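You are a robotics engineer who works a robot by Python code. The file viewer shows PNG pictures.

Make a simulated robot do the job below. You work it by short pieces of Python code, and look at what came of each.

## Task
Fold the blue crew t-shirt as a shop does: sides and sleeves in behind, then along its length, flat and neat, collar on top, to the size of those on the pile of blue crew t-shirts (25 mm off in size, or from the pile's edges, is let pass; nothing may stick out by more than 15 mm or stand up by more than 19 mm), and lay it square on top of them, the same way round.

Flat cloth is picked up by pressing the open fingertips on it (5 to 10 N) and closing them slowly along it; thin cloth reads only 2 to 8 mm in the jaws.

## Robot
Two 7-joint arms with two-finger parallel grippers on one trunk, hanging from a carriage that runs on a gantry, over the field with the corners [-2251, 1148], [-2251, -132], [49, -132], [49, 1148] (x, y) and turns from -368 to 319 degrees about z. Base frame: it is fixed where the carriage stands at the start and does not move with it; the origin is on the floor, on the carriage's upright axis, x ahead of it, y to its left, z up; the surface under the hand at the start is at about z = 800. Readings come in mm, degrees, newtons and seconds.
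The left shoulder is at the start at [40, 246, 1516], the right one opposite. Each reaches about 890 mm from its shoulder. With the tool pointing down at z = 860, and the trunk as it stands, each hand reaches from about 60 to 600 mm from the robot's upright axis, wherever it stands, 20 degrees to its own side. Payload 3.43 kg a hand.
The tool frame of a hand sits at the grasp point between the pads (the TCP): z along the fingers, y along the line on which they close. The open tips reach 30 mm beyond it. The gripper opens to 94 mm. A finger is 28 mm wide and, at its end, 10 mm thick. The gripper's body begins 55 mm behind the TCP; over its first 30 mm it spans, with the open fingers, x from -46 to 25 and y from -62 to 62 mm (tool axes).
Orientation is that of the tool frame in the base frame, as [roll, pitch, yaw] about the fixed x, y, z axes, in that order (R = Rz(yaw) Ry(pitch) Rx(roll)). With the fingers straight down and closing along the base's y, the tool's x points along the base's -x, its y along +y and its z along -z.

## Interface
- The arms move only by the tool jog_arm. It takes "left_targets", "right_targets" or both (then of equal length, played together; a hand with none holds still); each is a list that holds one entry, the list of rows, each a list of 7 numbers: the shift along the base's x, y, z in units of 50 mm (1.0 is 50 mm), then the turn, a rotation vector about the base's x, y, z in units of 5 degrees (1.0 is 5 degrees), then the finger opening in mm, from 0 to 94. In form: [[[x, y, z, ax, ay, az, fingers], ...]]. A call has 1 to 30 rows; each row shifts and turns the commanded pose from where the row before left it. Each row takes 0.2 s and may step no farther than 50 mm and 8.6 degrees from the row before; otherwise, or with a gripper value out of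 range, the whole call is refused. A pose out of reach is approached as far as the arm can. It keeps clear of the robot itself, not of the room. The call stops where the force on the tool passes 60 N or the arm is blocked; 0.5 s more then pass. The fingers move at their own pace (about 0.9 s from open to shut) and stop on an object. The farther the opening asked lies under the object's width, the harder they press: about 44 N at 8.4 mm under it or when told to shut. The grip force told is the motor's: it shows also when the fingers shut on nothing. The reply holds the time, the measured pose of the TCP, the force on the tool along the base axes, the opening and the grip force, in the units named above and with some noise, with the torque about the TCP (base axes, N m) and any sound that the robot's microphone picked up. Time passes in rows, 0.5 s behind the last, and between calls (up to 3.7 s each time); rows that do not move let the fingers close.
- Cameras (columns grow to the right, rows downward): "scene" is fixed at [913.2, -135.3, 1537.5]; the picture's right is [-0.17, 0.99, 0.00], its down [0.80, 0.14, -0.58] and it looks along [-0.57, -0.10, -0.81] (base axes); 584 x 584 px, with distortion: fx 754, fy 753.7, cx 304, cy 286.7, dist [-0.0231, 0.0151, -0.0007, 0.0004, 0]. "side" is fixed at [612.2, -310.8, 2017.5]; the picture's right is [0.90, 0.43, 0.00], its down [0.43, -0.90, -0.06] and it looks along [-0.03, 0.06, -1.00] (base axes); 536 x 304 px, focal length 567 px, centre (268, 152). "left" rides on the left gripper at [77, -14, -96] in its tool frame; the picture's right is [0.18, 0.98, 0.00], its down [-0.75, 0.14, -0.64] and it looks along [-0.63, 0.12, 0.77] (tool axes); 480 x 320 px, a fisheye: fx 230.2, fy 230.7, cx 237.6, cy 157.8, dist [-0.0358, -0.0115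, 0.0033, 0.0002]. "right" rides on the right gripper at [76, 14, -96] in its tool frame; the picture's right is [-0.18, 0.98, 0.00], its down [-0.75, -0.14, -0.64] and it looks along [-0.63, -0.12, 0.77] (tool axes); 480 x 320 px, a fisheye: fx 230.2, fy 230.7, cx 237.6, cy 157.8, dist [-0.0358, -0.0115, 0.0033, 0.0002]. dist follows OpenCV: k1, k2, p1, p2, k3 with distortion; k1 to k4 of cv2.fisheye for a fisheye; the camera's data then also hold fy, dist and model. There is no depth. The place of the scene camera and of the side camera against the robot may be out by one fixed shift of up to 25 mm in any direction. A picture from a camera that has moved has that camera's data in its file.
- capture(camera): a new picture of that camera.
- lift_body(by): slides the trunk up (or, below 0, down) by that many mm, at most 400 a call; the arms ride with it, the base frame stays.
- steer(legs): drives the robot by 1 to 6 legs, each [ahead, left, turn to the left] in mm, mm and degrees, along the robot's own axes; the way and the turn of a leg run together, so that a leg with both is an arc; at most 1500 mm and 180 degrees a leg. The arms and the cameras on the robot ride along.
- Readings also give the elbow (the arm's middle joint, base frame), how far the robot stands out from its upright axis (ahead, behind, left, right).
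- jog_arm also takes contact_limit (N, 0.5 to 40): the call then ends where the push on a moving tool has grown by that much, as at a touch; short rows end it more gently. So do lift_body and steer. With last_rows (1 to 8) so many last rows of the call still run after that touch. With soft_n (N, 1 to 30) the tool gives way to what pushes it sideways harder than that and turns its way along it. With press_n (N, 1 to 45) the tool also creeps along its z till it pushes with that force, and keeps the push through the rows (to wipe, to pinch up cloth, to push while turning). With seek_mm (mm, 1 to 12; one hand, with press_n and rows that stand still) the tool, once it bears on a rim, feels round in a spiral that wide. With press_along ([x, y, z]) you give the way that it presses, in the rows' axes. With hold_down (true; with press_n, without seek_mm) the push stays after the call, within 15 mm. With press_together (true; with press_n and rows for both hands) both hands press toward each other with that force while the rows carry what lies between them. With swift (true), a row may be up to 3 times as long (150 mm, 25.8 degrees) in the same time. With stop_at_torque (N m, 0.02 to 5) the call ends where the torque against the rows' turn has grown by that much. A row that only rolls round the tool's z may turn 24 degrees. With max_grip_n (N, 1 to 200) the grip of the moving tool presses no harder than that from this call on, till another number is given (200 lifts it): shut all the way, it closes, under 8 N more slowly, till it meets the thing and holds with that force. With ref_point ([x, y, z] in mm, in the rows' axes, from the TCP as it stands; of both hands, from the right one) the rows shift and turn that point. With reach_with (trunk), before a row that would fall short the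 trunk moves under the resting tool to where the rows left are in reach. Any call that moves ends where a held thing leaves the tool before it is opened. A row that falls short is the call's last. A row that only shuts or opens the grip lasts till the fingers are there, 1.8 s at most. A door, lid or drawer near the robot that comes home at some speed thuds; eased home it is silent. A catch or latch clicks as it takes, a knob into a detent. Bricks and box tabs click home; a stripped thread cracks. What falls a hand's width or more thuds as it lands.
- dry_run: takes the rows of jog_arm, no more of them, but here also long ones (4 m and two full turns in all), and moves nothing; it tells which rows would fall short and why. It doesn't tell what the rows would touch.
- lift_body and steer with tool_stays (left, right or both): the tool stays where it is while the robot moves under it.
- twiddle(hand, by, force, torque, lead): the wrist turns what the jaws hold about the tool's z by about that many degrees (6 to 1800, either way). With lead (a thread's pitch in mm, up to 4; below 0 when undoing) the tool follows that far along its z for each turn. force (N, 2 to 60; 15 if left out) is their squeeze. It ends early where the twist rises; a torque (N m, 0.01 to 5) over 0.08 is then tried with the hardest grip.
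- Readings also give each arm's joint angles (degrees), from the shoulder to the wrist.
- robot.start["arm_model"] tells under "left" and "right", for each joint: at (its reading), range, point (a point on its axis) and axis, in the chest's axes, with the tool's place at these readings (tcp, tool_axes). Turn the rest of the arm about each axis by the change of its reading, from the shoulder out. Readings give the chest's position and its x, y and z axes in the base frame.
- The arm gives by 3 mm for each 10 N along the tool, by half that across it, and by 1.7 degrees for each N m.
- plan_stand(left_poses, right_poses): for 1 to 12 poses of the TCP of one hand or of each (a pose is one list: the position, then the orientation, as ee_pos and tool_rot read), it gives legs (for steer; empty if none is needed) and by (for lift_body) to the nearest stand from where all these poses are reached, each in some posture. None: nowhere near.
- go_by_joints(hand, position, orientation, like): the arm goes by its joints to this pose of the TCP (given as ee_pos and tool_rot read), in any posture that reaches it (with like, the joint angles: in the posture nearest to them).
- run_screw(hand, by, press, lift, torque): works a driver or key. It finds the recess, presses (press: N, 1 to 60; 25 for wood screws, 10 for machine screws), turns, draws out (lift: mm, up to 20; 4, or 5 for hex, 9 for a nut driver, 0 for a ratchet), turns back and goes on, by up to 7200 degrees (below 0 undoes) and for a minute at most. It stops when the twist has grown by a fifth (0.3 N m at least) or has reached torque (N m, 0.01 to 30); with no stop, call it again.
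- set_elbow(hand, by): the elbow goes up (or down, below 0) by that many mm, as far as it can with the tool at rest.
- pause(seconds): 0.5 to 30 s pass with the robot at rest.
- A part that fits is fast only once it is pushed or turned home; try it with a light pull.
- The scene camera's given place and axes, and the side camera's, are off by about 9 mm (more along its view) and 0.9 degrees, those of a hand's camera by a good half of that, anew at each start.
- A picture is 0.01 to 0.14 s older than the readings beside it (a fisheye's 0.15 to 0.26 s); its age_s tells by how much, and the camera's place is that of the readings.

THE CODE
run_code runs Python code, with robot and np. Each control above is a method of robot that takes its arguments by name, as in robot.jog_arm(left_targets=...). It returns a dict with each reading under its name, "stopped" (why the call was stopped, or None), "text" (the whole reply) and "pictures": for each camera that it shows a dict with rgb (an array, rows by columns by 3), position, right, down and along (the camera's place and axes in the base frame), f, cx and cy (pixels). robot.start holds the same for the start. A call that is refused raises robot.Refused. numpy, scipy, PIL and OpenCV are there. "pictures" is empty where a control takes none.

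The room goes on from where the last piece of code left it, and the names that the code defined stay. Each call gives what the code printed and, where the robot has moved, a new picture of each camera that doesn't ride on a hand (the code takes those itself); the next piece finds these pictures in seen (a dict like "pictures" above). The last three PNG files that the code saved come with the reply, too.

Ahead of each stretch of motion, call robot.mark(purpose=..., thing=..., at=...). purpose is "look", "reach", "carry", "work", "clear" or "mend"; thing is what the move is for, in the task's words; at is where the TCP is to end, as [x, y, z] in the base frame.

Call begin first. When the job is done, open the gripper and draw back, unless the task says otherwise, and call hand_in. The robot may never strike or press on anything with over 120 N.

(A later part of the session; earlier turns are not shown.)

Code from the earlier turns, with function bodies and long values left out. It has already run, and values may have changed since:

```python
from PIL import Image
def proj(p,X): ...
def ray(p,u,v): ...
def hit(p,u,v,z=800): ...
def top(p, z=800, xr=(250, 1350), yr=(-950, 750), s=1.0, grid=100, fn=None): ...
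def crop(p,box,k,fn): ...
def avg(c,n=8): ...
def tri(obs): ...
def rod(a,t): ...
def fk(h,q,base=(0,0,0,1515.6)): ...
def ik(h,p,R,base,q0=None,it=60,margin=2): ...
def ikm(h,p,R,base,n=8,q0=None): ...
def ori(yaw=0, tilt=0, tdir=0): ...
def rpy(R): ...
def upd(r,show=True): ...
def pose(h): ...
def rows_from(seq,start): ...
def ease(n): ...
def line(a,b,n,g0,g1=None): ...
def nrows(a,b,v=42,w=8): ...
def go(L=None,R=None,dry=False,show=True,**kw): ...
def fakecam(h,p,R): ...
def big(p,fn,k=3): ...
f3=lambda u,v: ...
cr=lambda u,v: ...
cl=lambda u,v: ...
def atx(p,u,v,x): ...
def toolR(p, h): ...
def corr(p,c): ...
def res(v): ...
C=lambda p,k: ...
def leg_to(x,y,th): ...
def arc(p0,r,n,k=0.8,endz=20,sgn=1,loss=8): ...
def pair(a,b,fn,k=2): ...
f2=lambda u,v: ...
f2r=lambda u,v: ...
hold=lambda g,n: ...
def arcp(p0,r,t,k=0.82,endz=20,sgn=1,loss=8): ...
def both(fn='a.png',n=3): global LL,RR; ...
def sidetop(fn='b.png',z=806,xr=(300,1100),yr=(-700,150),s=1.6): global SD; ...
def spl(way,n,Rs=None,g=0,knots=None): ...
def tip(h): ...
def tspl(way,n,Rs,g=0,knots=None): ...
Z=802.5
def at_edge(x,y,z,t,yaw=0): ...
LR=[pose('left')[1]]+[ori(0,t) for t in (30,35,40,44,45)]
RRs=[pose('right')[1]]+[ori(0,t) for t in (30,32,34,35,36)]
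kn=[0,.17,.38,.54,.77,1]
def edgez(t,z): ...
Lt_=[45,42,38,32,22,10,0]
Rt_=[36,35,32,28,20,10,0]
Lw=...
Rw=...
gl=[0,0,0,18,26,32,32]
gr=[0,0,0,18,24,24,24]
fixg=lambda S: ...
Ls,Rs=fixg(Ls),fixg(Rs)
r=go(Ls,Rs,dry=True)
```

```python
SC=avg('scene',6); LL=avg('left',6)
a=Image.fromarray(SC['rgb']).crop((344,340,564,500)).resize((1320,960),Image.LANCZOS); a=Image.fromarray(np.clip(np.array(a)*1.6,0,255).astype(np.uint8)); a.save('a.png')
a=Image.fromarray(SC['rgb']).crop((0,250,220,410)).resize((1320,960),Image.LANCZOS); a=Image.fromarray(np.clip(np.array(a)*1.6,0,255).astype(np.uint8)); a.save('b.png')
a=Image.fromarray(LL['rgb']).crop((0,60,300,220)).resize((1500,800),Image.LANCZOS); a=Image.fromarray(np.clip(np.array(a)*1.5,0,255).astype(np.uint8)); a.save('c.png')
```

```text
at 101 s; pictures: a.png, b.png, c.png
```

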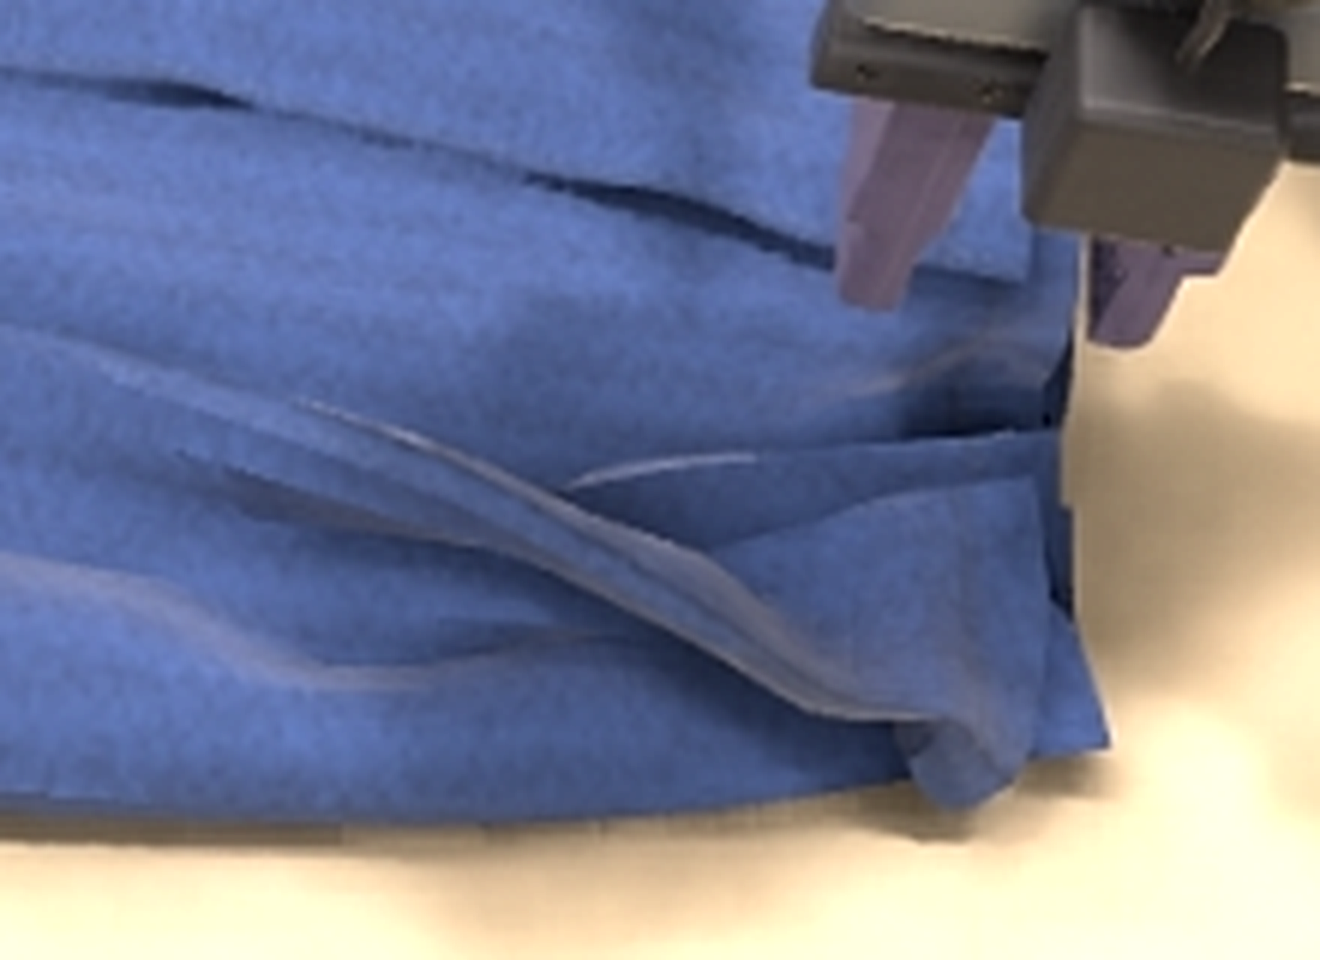

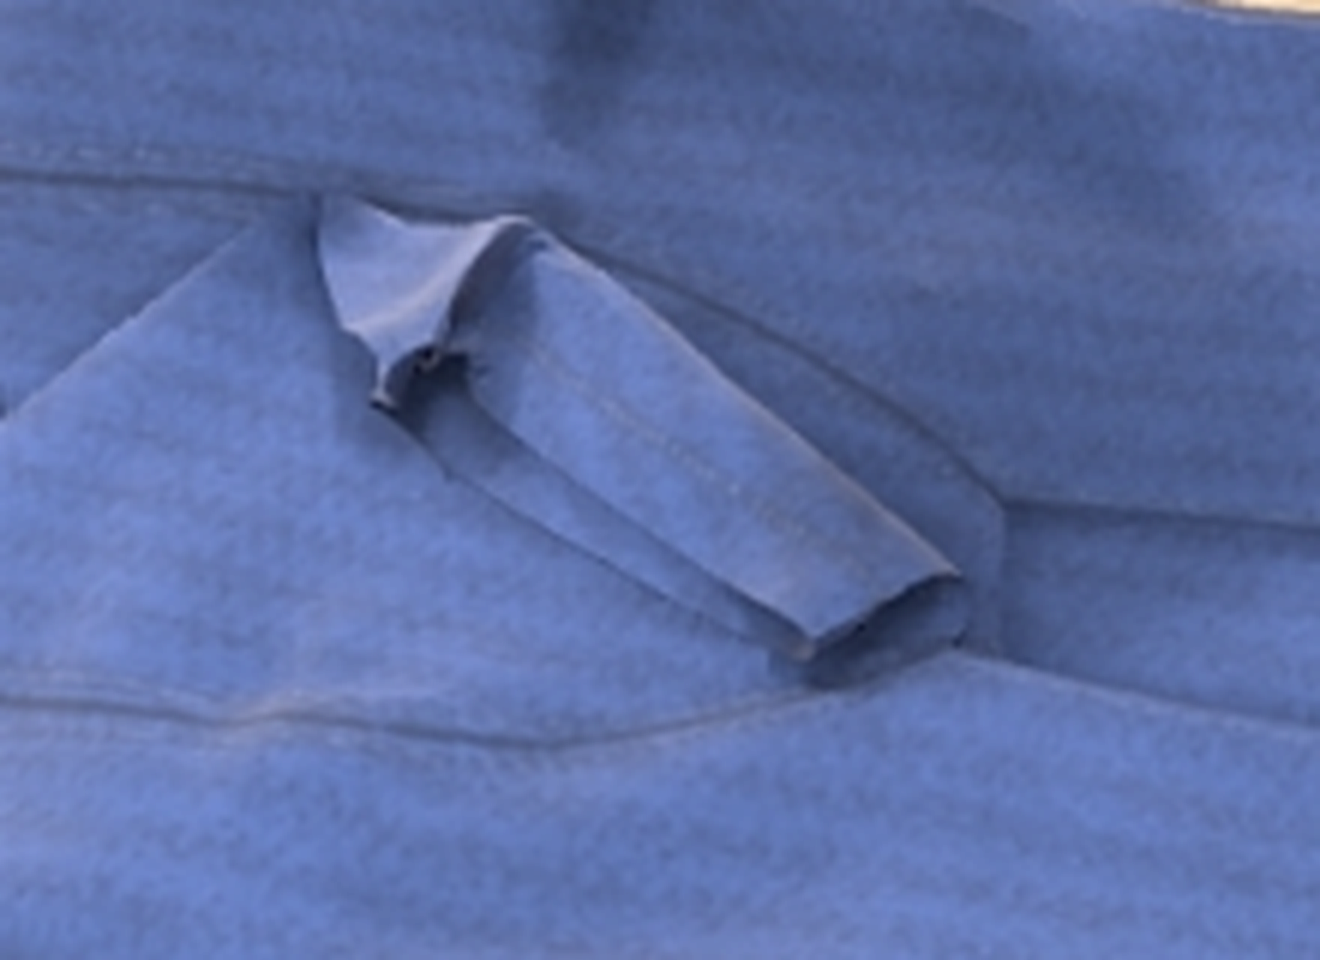

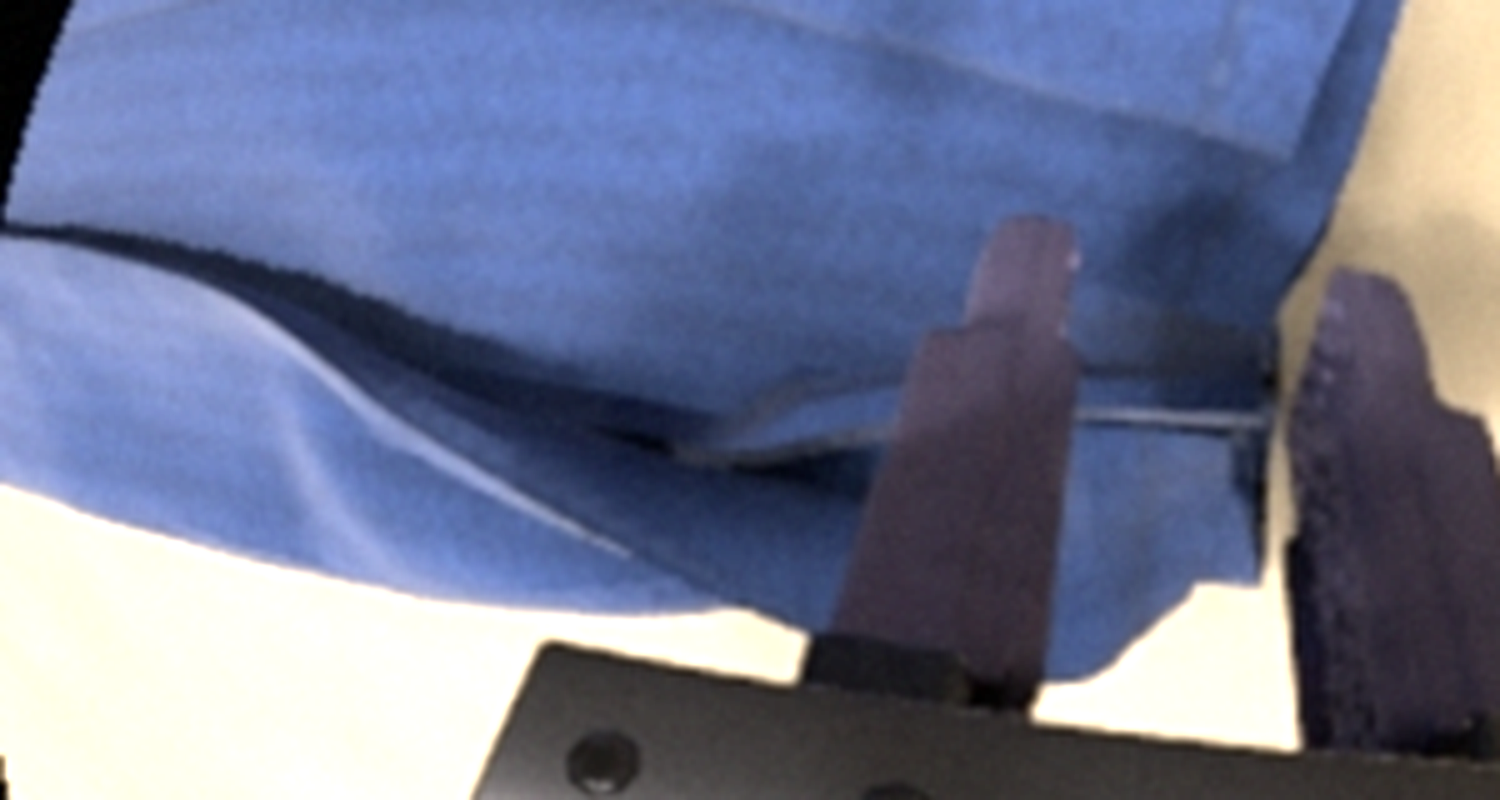

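```python
cSC=C(SC,'scene'); cL=C(LL,'left'); SD=avg('side',6); cSD=C(SD,'side'); RR=avg('right',6); cR=C(RR,'right')
sa=lambda u,v:(344+(u+.5)/6-.5,340+(v+.5)/6-.5); sb=lambda u,v:((u+.5)/6-.5,250+(v+.5)/6-.5); lc=lambda u,v:((u+.5)/5-.5,60+(v+.5)/5-.5)
sdp=lambda x,y:tuple(proj(cSD,[x,y,806]))
print('tip',tri([(cSC,*sa(955,808)),(cL,*lc(1075,682)),(cSD,*sdp(587,13))]))
print('foldcorner',tri([(cSC,*sa(1110,745)),(cL,*lc(1258,583)),(cSD,*sdp(572,39))]))
print('pleat',tri([(cSC,*sa(1060,430)),(cL,*lc(1265,418))]))
print('Zin',tri([(cSC,*sa(1035,480)),(cL,*lc(1235,432))]))
print('flap1corner',tri([(cSC,*sa(1025,280)),(cL,*lc(1288,160))]))
print('sleeve tip',tri([(cSC,*sb(380,405)),(cSD,*sdp(497,-482))]))
print('lobe corner',tri([(cSC,*sb(812,650)),(cSD,*sdp(532,-389))]))
print('lobe bend',tri([(cSC,*sb(960,575)),(cSD,*sdp(507,-367))]))
print('pit1',tri([(cSC,*sb(1003,500)),(cSD,*sdp(484,-368))]))
print('bendA',tri([(cSC,*sb(520,215)),(cSD,*sdp(446,-474))]))
print('bendB',tri([(cSC,*sb(325,198)),(cSD,*sdp(448,-517))]))
top(cSD,z=815,xr=(400,660),yr=(-640,-320),s=4,grid=20,fn='a.png'); top(cSD,z=815,xr=(460,660),yr=(-200,80),s=4,grid=20,fn='b.png')
```

```text
tip (array([592.42,   6.95, 827.53]), [array([-0.2, -4.2]), array([ 1.3, -1.7]), array([2. , 1.1])])
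foldcorner (array([573.67,  36.97, 814.05]), [array([ 1.3, -0.9]), array([-1.3, -1. ]), array([0.6, 0.2])])
pleat (array([525.2 ,  24.99, 829.59]), [array([2.3, 0.2]), array([-2.8, -0.8])])
Zin (array([532.68,  22.1 , 824.  ]), [array([2.2, 0.2]), array([-2.6, -0.8])])
flap1corner (array([488.23,  21.35, 814.48]), [array([1.8, 0.2]), array([-2.4, -0.7])])
sleeve tip (array([ 500.99, -480.85,  830.73]), [array([ 2.6, -0.8]), array([0.2, 1.4])])
lobe corner (array([ 533.99, -389.02,  824.38]), [array([ 1.3, -0.4]), array([0.1, 0.7])])
lobe bend (array([ 509.23, -368.61,  817.01]), [array([ 2.2, -0.6]), array([0.1, 1.2])])
pit1 (array([ 484.82, -369.84,  804.04]), [array([ 1.8, -0.5]), array([0.1, 0.9])])
bendA (array([ 449.73, -473.98,  822.68]), [array([ 2.3, -0.7]), array([0.2, 1.3])])
bendB (array([ 450.44, -516.23,  817.84]), [array([ 1.3, -0.4]), array([0.1, 0.7])])
at 101 s; pictures: a.png, b.png
```

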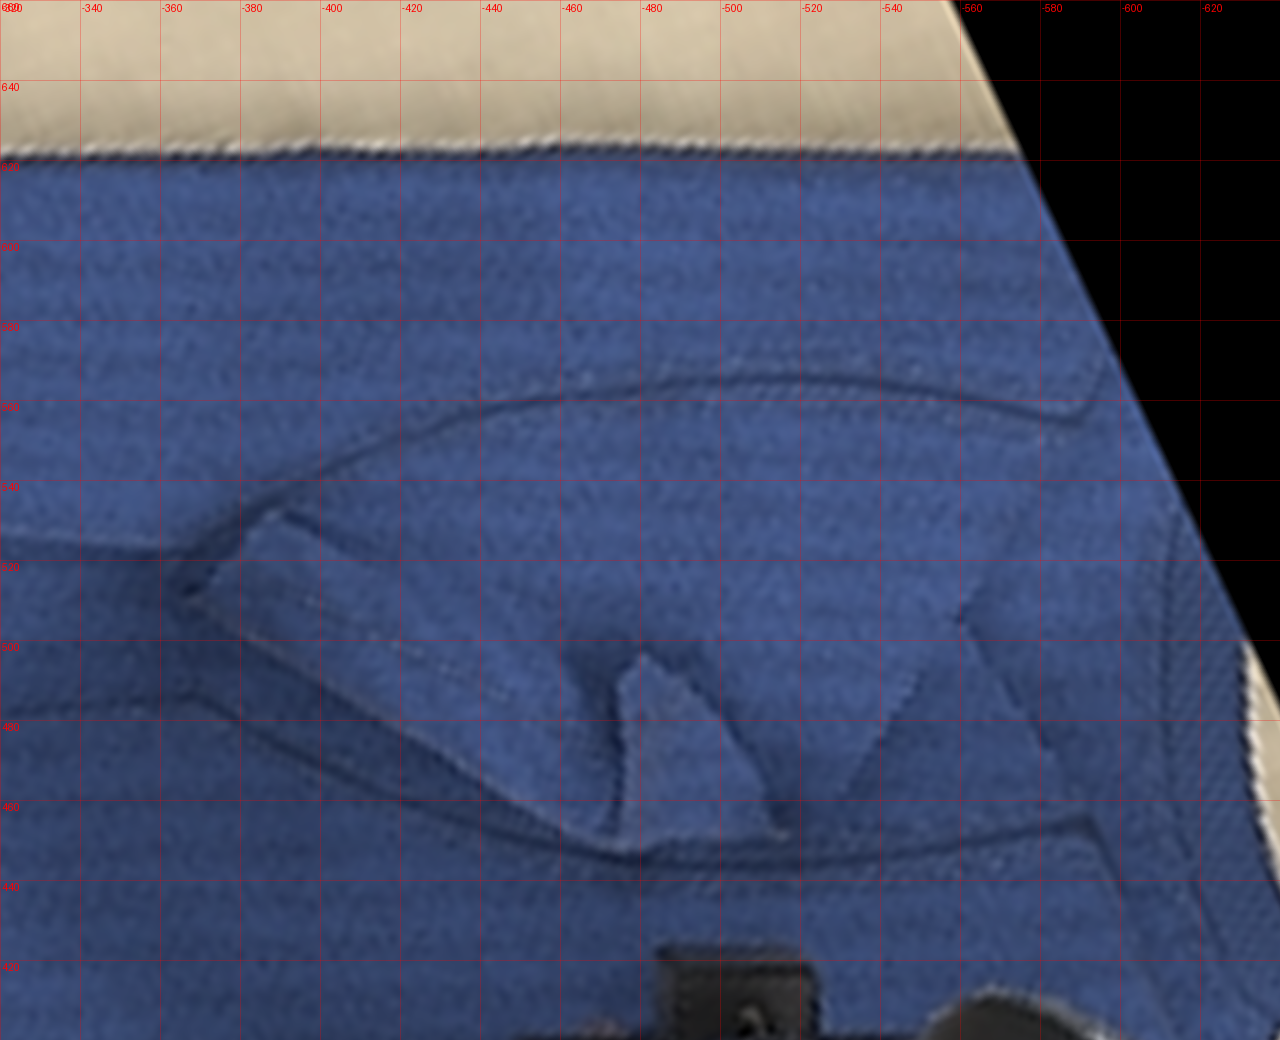

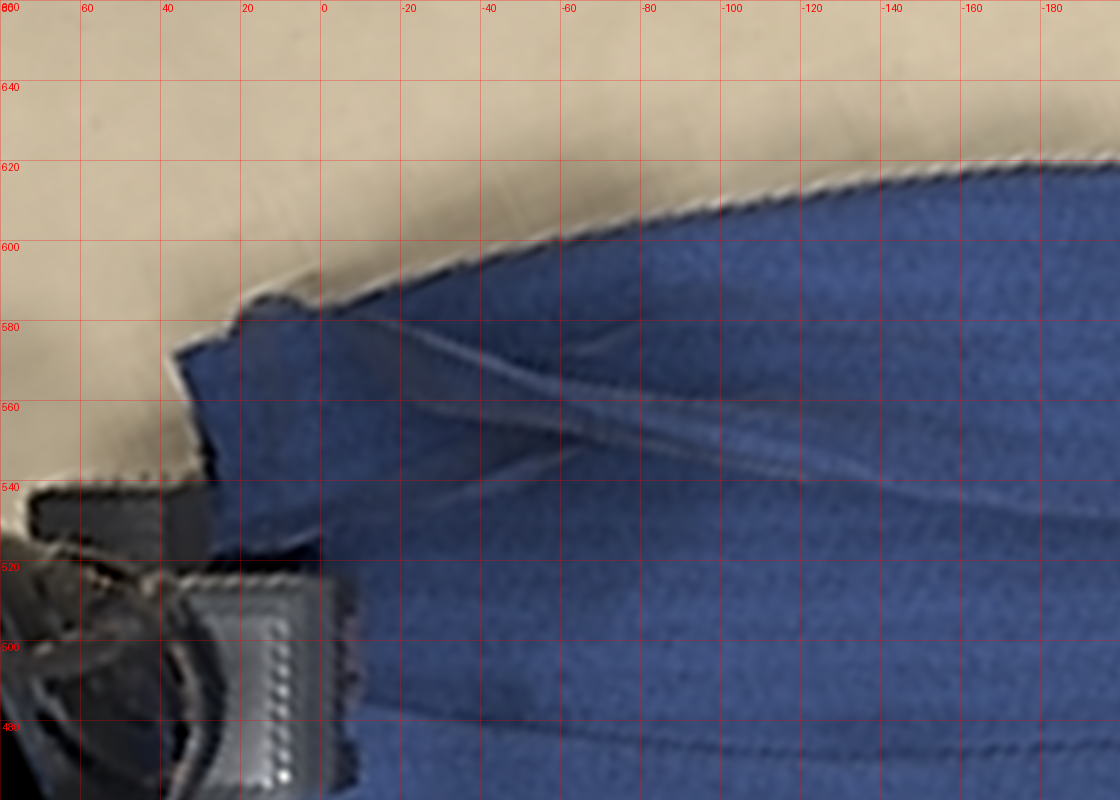

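```python
robot.mark(purpose='mend',thing='doubled-back hem corner and sleeve tip of the blue t-shirt',at=[430,-460,853])
Lw=[tip('left'),(560,4,862),(618,-2,850),(622,-2,830)]
Rw=[tip('right'),(465,-472,862),(532,-460,852),(538,-459,834)]
Ls=tspl(Lw,10,[pose('left')[1]]+[ori()]*3,[32,14,8,8]); Rs=tspl(Rw,10,[pose('right')[1],ori(-10),ori(-20),ori(-20)],[24,40,46,46])
r=go(Ls,Rs,dry=True)
if 'every row' in r['text']:
    go(Ls,Rs); both(n=6)
    for p,fn in((LL,'b.png'),(RR,'c.png')):
        a=Image.fromarray(p['rgb']).crop((60,0,420,200)).resize((1440,800),Image.LANCZOS); Image.fromarray(np.clip(np.array(a)*1.4,0,255).astype(np.uint8)).save(fn)
```

```text
every row is in reach
t 103.3 stopped None base [44.9, -125.7, 12.3] chest [46.9, -128.1, 1302.0]
  left [621.5, -2.4, 859.9] [-179.9, 0.3, 179.8] F [-0.4, -0.8, -0.2] w 9.0 0.0 elb [362.0, 87.0, 1219.0] q [77.4, -12.6, -113.6, 28.2, -68.7, 11.7, 123.3]
  right [537.3, -459.5, 863.3] [-179.9, 0.3, 160.0] F [-0.8, 0.3, -1.2] w 44.6 0.0 elb [340.0, -628.0, 1247.0] q [70.0, 68.8, -96.0, 98.4, -66.4, -10.9, 149.9]
at 103 s; pictures: scene, side, a.png, b.png, c.png
```

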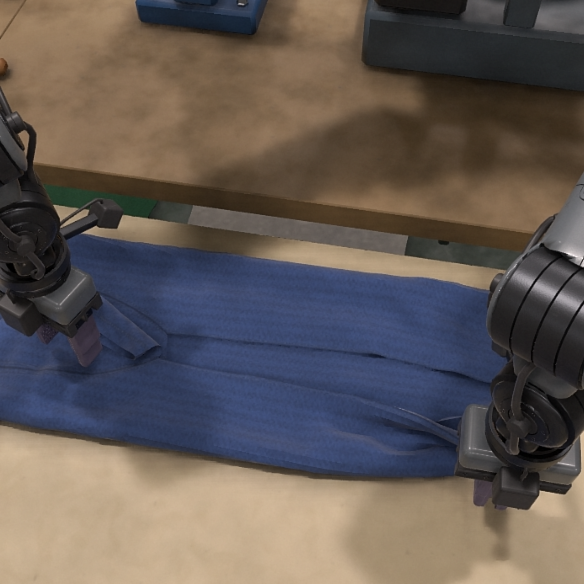

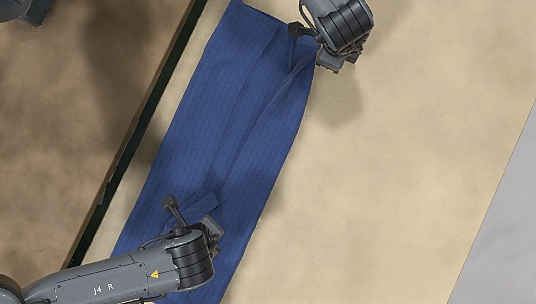

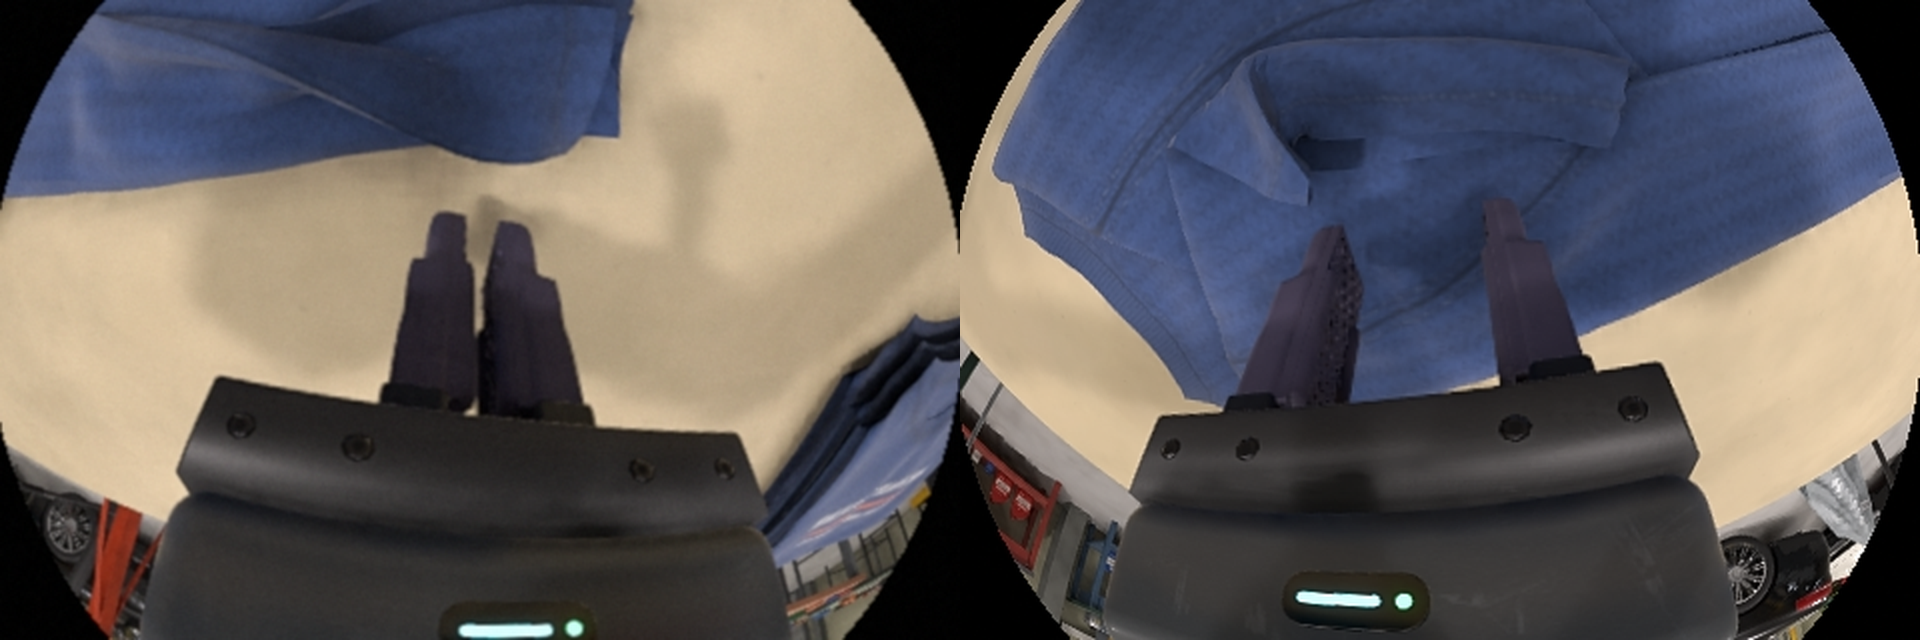

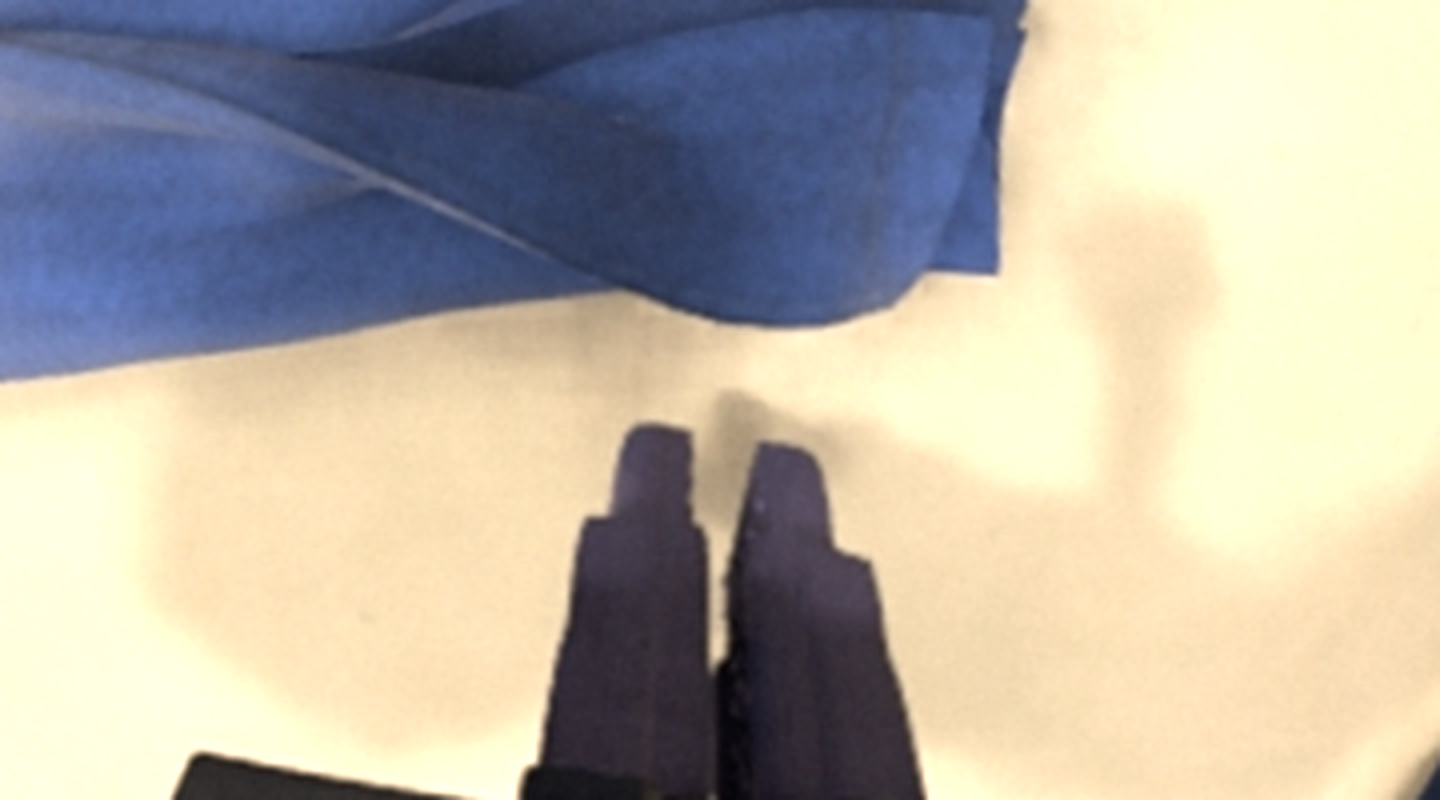

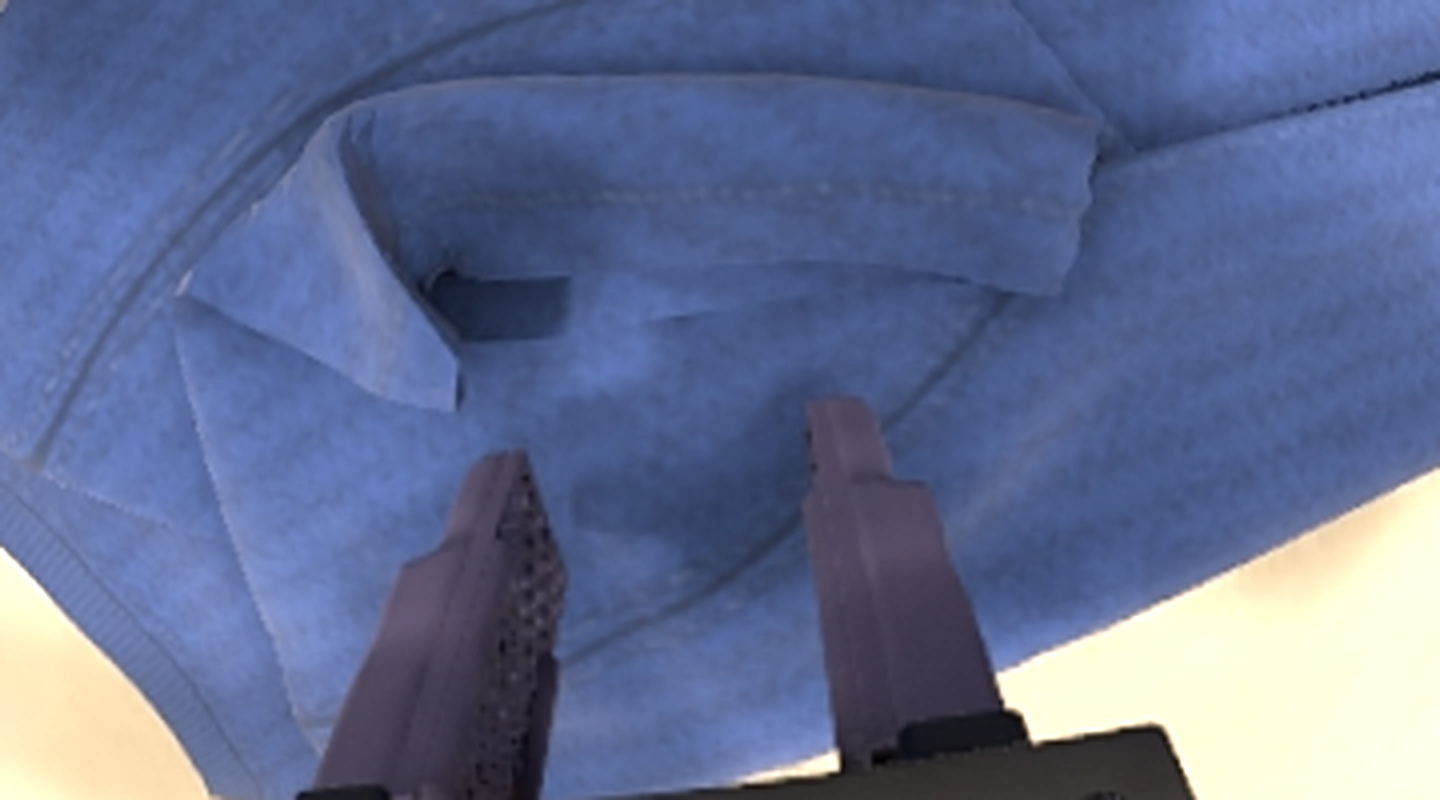

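```python
cR2=C(RR,'right'); cL2=C(LL,'left'); hc=lambda u,v:(60+(u+.5)/4-.5,(v+.5)/4-.5)
sd15=lambda x,y:tuple(proj(cSD,[x,y,815]))
print('tip',tri([(cR2,*hc(455,408)),(cSD,*sd15(497,-481)),(cSC,*sb(380,405))]))
print('lobe corner',tri([(cR2,*hc(1058,295)),(cSD,*sd15(532,-389)),(cSC,*sb(812,650))]))
print('lobe bend',tri([(cR2,*hc(1102,122)),(cSD,*sd15(507,-367)),(cSC,*sb(960,575))]))
print('bendB',tri([(cR2,*hc(182,290)),(cSD,*sd15(451,-517)),(cSC,*sb(325,198))]))
print('seam1 corner',tri([(cR2,*hc(38,468)),(cSD,*sd15(455,-592))]))
print('seam2 corner',tri([(cR2,*hc(310,735)),(cSD,*sd15(554,-590))]))
print('edge cross',tri([(cR2,*hc(228,535)),(cSD,*sd15(505,-559))]))
for z in (810,815,820,825): print(z,[hit(cR2,*hc(u,v),z).round(0)[:2] for u,v in((590,648),(700,590),(800,515),(900,412))])
print('foldcorner',tri([(cL2,*hc(997,273)),(cL,*lc(1258,583))]))
print('Zin',tri([(cL2,*hc(990,15)),(cL,*lc(1235,432))]))
print('top',tri([(cL2,*hc(790,328)),(cL,*lc(1050,685))]))
top(cR2,z=816,xr=(400,660),yr=(-640,-320),s=4,grid=20,fn='a.png')
```

```text
tip (array([ 501.16, -480.89,  832.2 ]), [array([ 0.3, -1.2]), array([0.6, 1.5]), array([ 2.1, -1.4])])
lobe corner (array([ 534.43, -388.16,  827.12]), [array([-1.8,  0.6]), array([0.7, 0.3]), array([ 1.5, -1.2])])
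lobe bend (array([ 510.64, -367.6 ,  822.1 ]), [array([-1.7, -0.7]), array([1.1, 1. ]), array([ 2.1, -1.8])])
bendB (array([ 452.96, -516.03,  821.11]), [array([-0.5, -1.1]), array([0.5, 0.3]), array([-0.1, -0.3])])
seam1 corner (array([ 454.54, -593.28,  809.33]), [array([-0.2, -0.2]), array([0.1, 0. ])])
seam2 corner (array([ 555.34, -589.69,  811.5 ]), [array([-1.6, -0.3]), array([ 0.9, -0.2])])
edge cross (array([ 502.83, -561.3 ,  806.73]), [array([1.4, 0.6]), array([-0.7, -0. ])])
810 [array([ 571., -505.]), array([ 569., -475.]), array([ 563., -448.]), array([ 552., -421.])]
815 [array([ 567., -502.]), array([ 566., -473.]), array([ 560., -447.]), array([ 549., -421.])]
820 [array([ 564., -499.]), array([ 563., -471.]), array([ 557., -446.]), array([ 546., -420.])]
825 [array([ 561., -496.]), array([ 559., -469.]), array([ 554., -445.]), array([ 543., -420.])]
foldcorner (array([574.56,  38.43, 814.26]), [array([-0.,  0.]), array([0., 0.])])
Zin (array([532.15,  23.18, 824.86]), [array([1.6, 0.7]), array([-1.1, -0.5])])
top (array([583.59,   1.6 , 839.39]), [array([-1.4, -0.6]), array([0.8, 0.3])])
at 103 s; pictures: a.png
```

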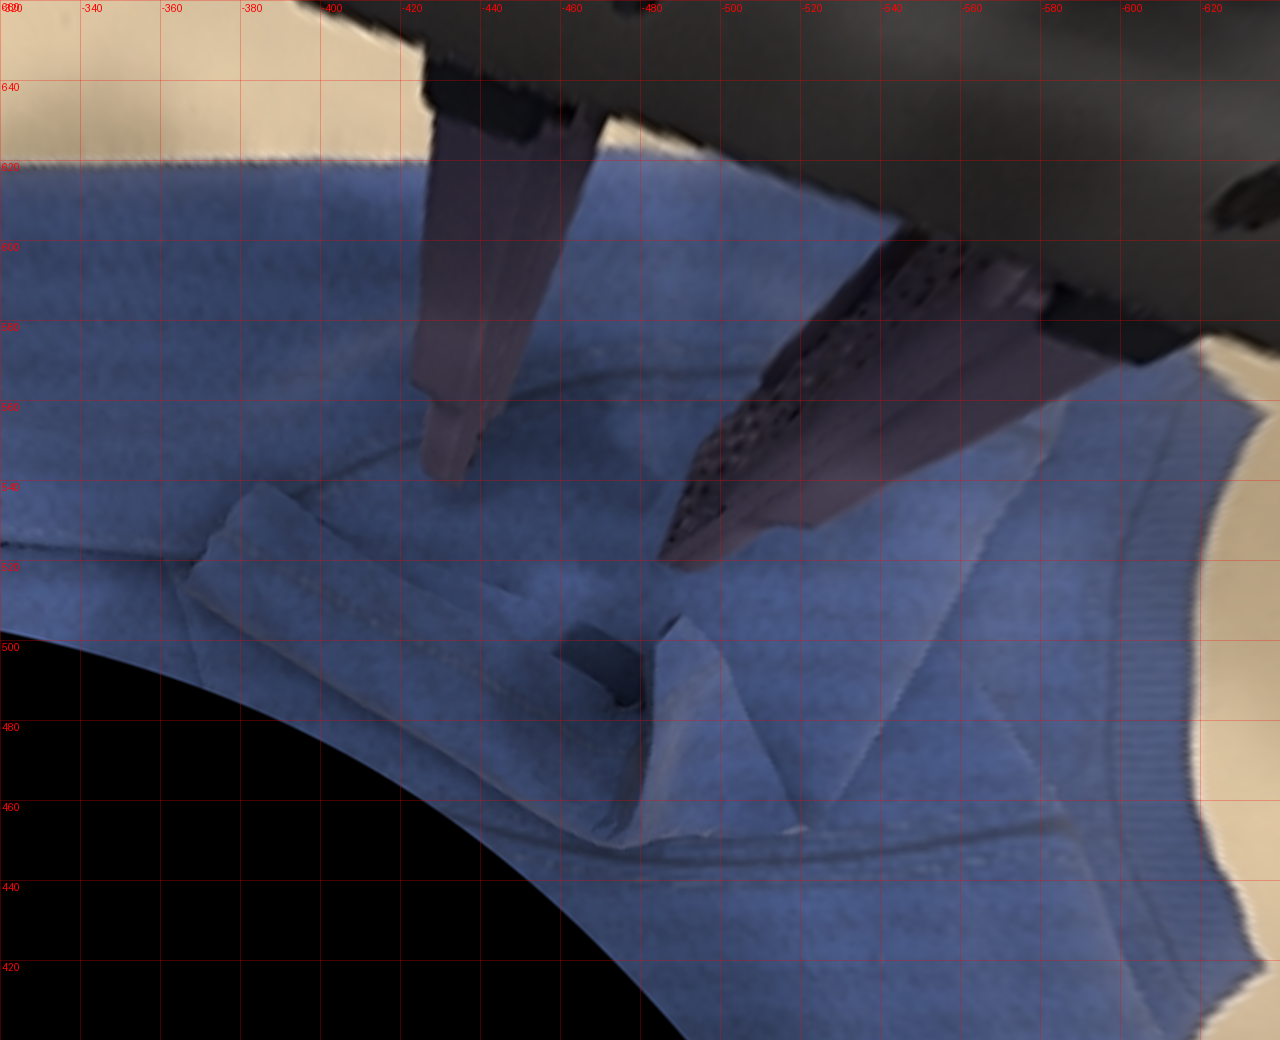

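```python
Lw=[tip('left'),(614,2,821),(590,3,823),(565,3,830),(538,4,837),(510,5,835),(484,6,829),(470,6,842)]
Rw=[tip('right'),(545,-443,824),(532,-443,819.5),(502,-443,820),(472,-443,822),(446,-443,821),(420,-443,819),(404,-443,838)]
Ls=tspl(Lw,24,[pose('left')[1]]+[ori()]*7,9); Rs=tspl(Rw,24,[pose('right')[1]]+[ori(-20)]*7,[70,86,86,86,86,86,86,86])
r=go(Ls,Rs,dry=True)
if 'every row' in r['text']:
    go(Ls,Rs); both(n=4); sidetop(xr=(300,800),s=2)
```

```text
every row is in reach
t 108.4 stopped None base [44.9, -125.7, 12.3] chest [46.9, -128.0, 1300.7]
  left [470.5, 6.5, 872.5] [179.6, -0.2, -179.7] F [-0.2, -0.3, -0.1] w 9.0 0.1 elb [343.0, 243.0, 1228.0] q [78.8, 14.2, -104.3, 88.6, -73.1, -10.5, 152.4]
  right [404.4, -443.1, 867.9] [-179.9, -0.3, 160.0] F [-0.5, 0.2, -2.0] w 86.0 0.1 elb [279.0, -667.0, 1259.0] q [62.6, 81.0, -96.2, 124.0, -63.8, -21.2, 160.4]
at 108 s; pictures: scene, side, a.png, b.png
```

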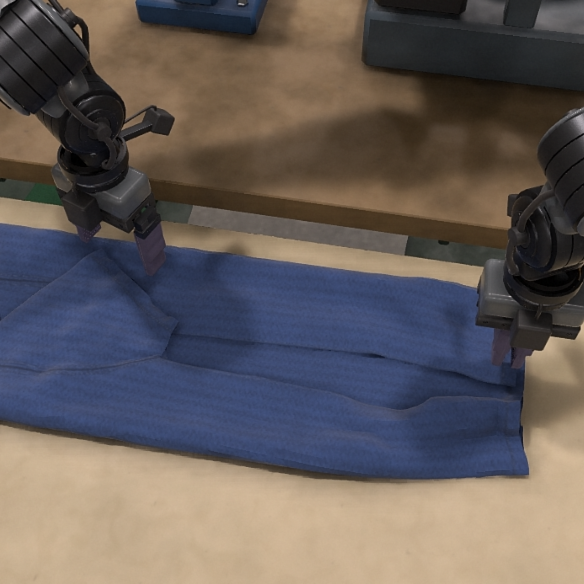

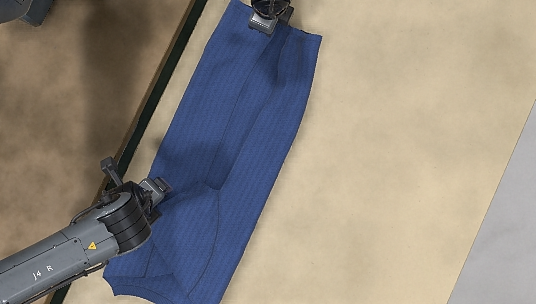

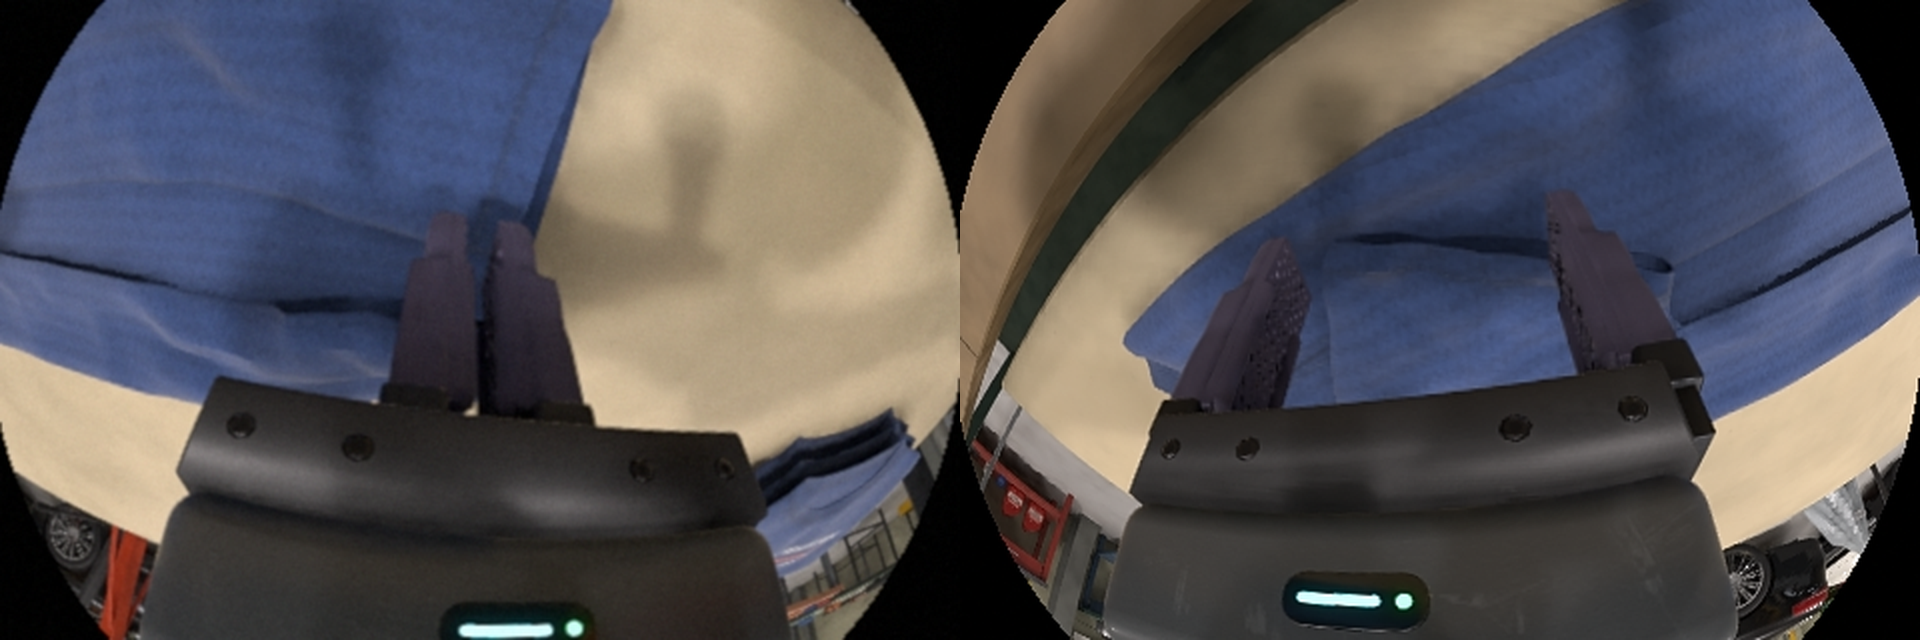

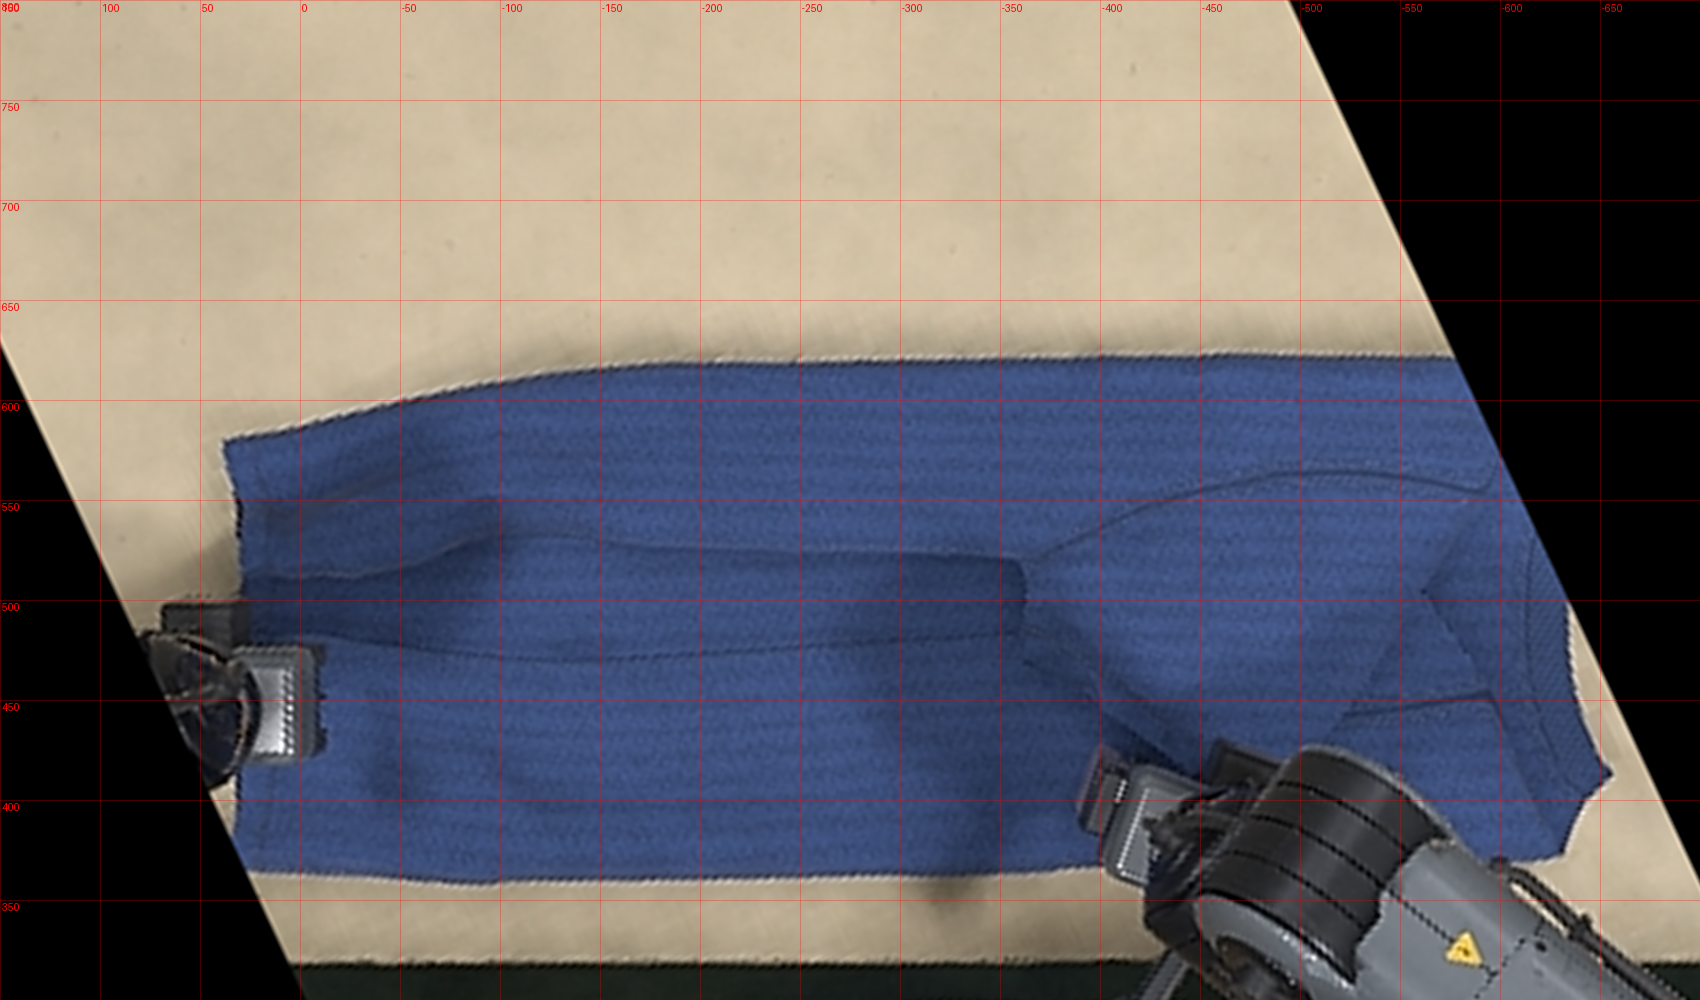

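```python
robot.mark(purpose='mend',thing='pleat at the hem of the blue t-shirt',at=[608,10,835])
Lw=[tip('left'),(520,8,846),(562,11,838),(567,12,811)]
go(tspl(Lw,8,[pose('left')[1]]+[ori()]*3,[9,12,14,14]),None)
rows=[[0,0,0,0,0,0,14.]]*3+[[d/50,-0.05*d/50,0,0,0,0,14.] for d in (2,4,5,6,6,6,5,4,3,2)]
r=upd(robot.jog_arm(left_targets=[rows],press_n=4))
both(); sidetop(xr=(300,800),s=2)
```

```text
t 110.4 stopped None base [44.9, -125.7, 12.3] chest [46.8, -128.0, 1300.5]
  left [566.8, 11.3, 840.1] [180.0, 0.2, 179.8] F [0.2, -0.9, -1.6] w 13.0 0.0 elb [359.0, 175.0, 1216.0] q [77.3, 2.3, -108.0, 57.1, -67.5, -1.1, 134.3]
  right [404.4, -443.0, 867.7] [-179.9, -0.3, 160.0] F [-0.7, 0.3, -2.0] w 86.0 0.0 elb [279.0, -667.0, 1259.0] q [62.6, 80.9, -96.2, 124.0, -63.8, -21.2, 160.4]
t 113.3 stopped None base [44.9, -125.7, 12.3] chest [47.0, -128.0, 1300.5]
  left [609.6, 9.8, 835.2] [179.9, 0.1, 179.9] F [-1.9, -1.5, 4.3] w 13.0 0.0 elb [361.0, 109.0, 1207.0] q [75.7, -8.9, -112.2, 33.2, -67.0, 8.1, 124.3]
  right [404.6, -443.0, 867.7] [-179.9, -0.3, 160.0] F [-1.0, 0.0, -1.6] w 86.0 0.0 elb [279.0, -667.0, 1259.0] q [62.6, 80.9, -96.2, 124.0, -63.8, -21.2, 160.4]
at 113 s; pictures: scene, side, a.png, b.png
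```

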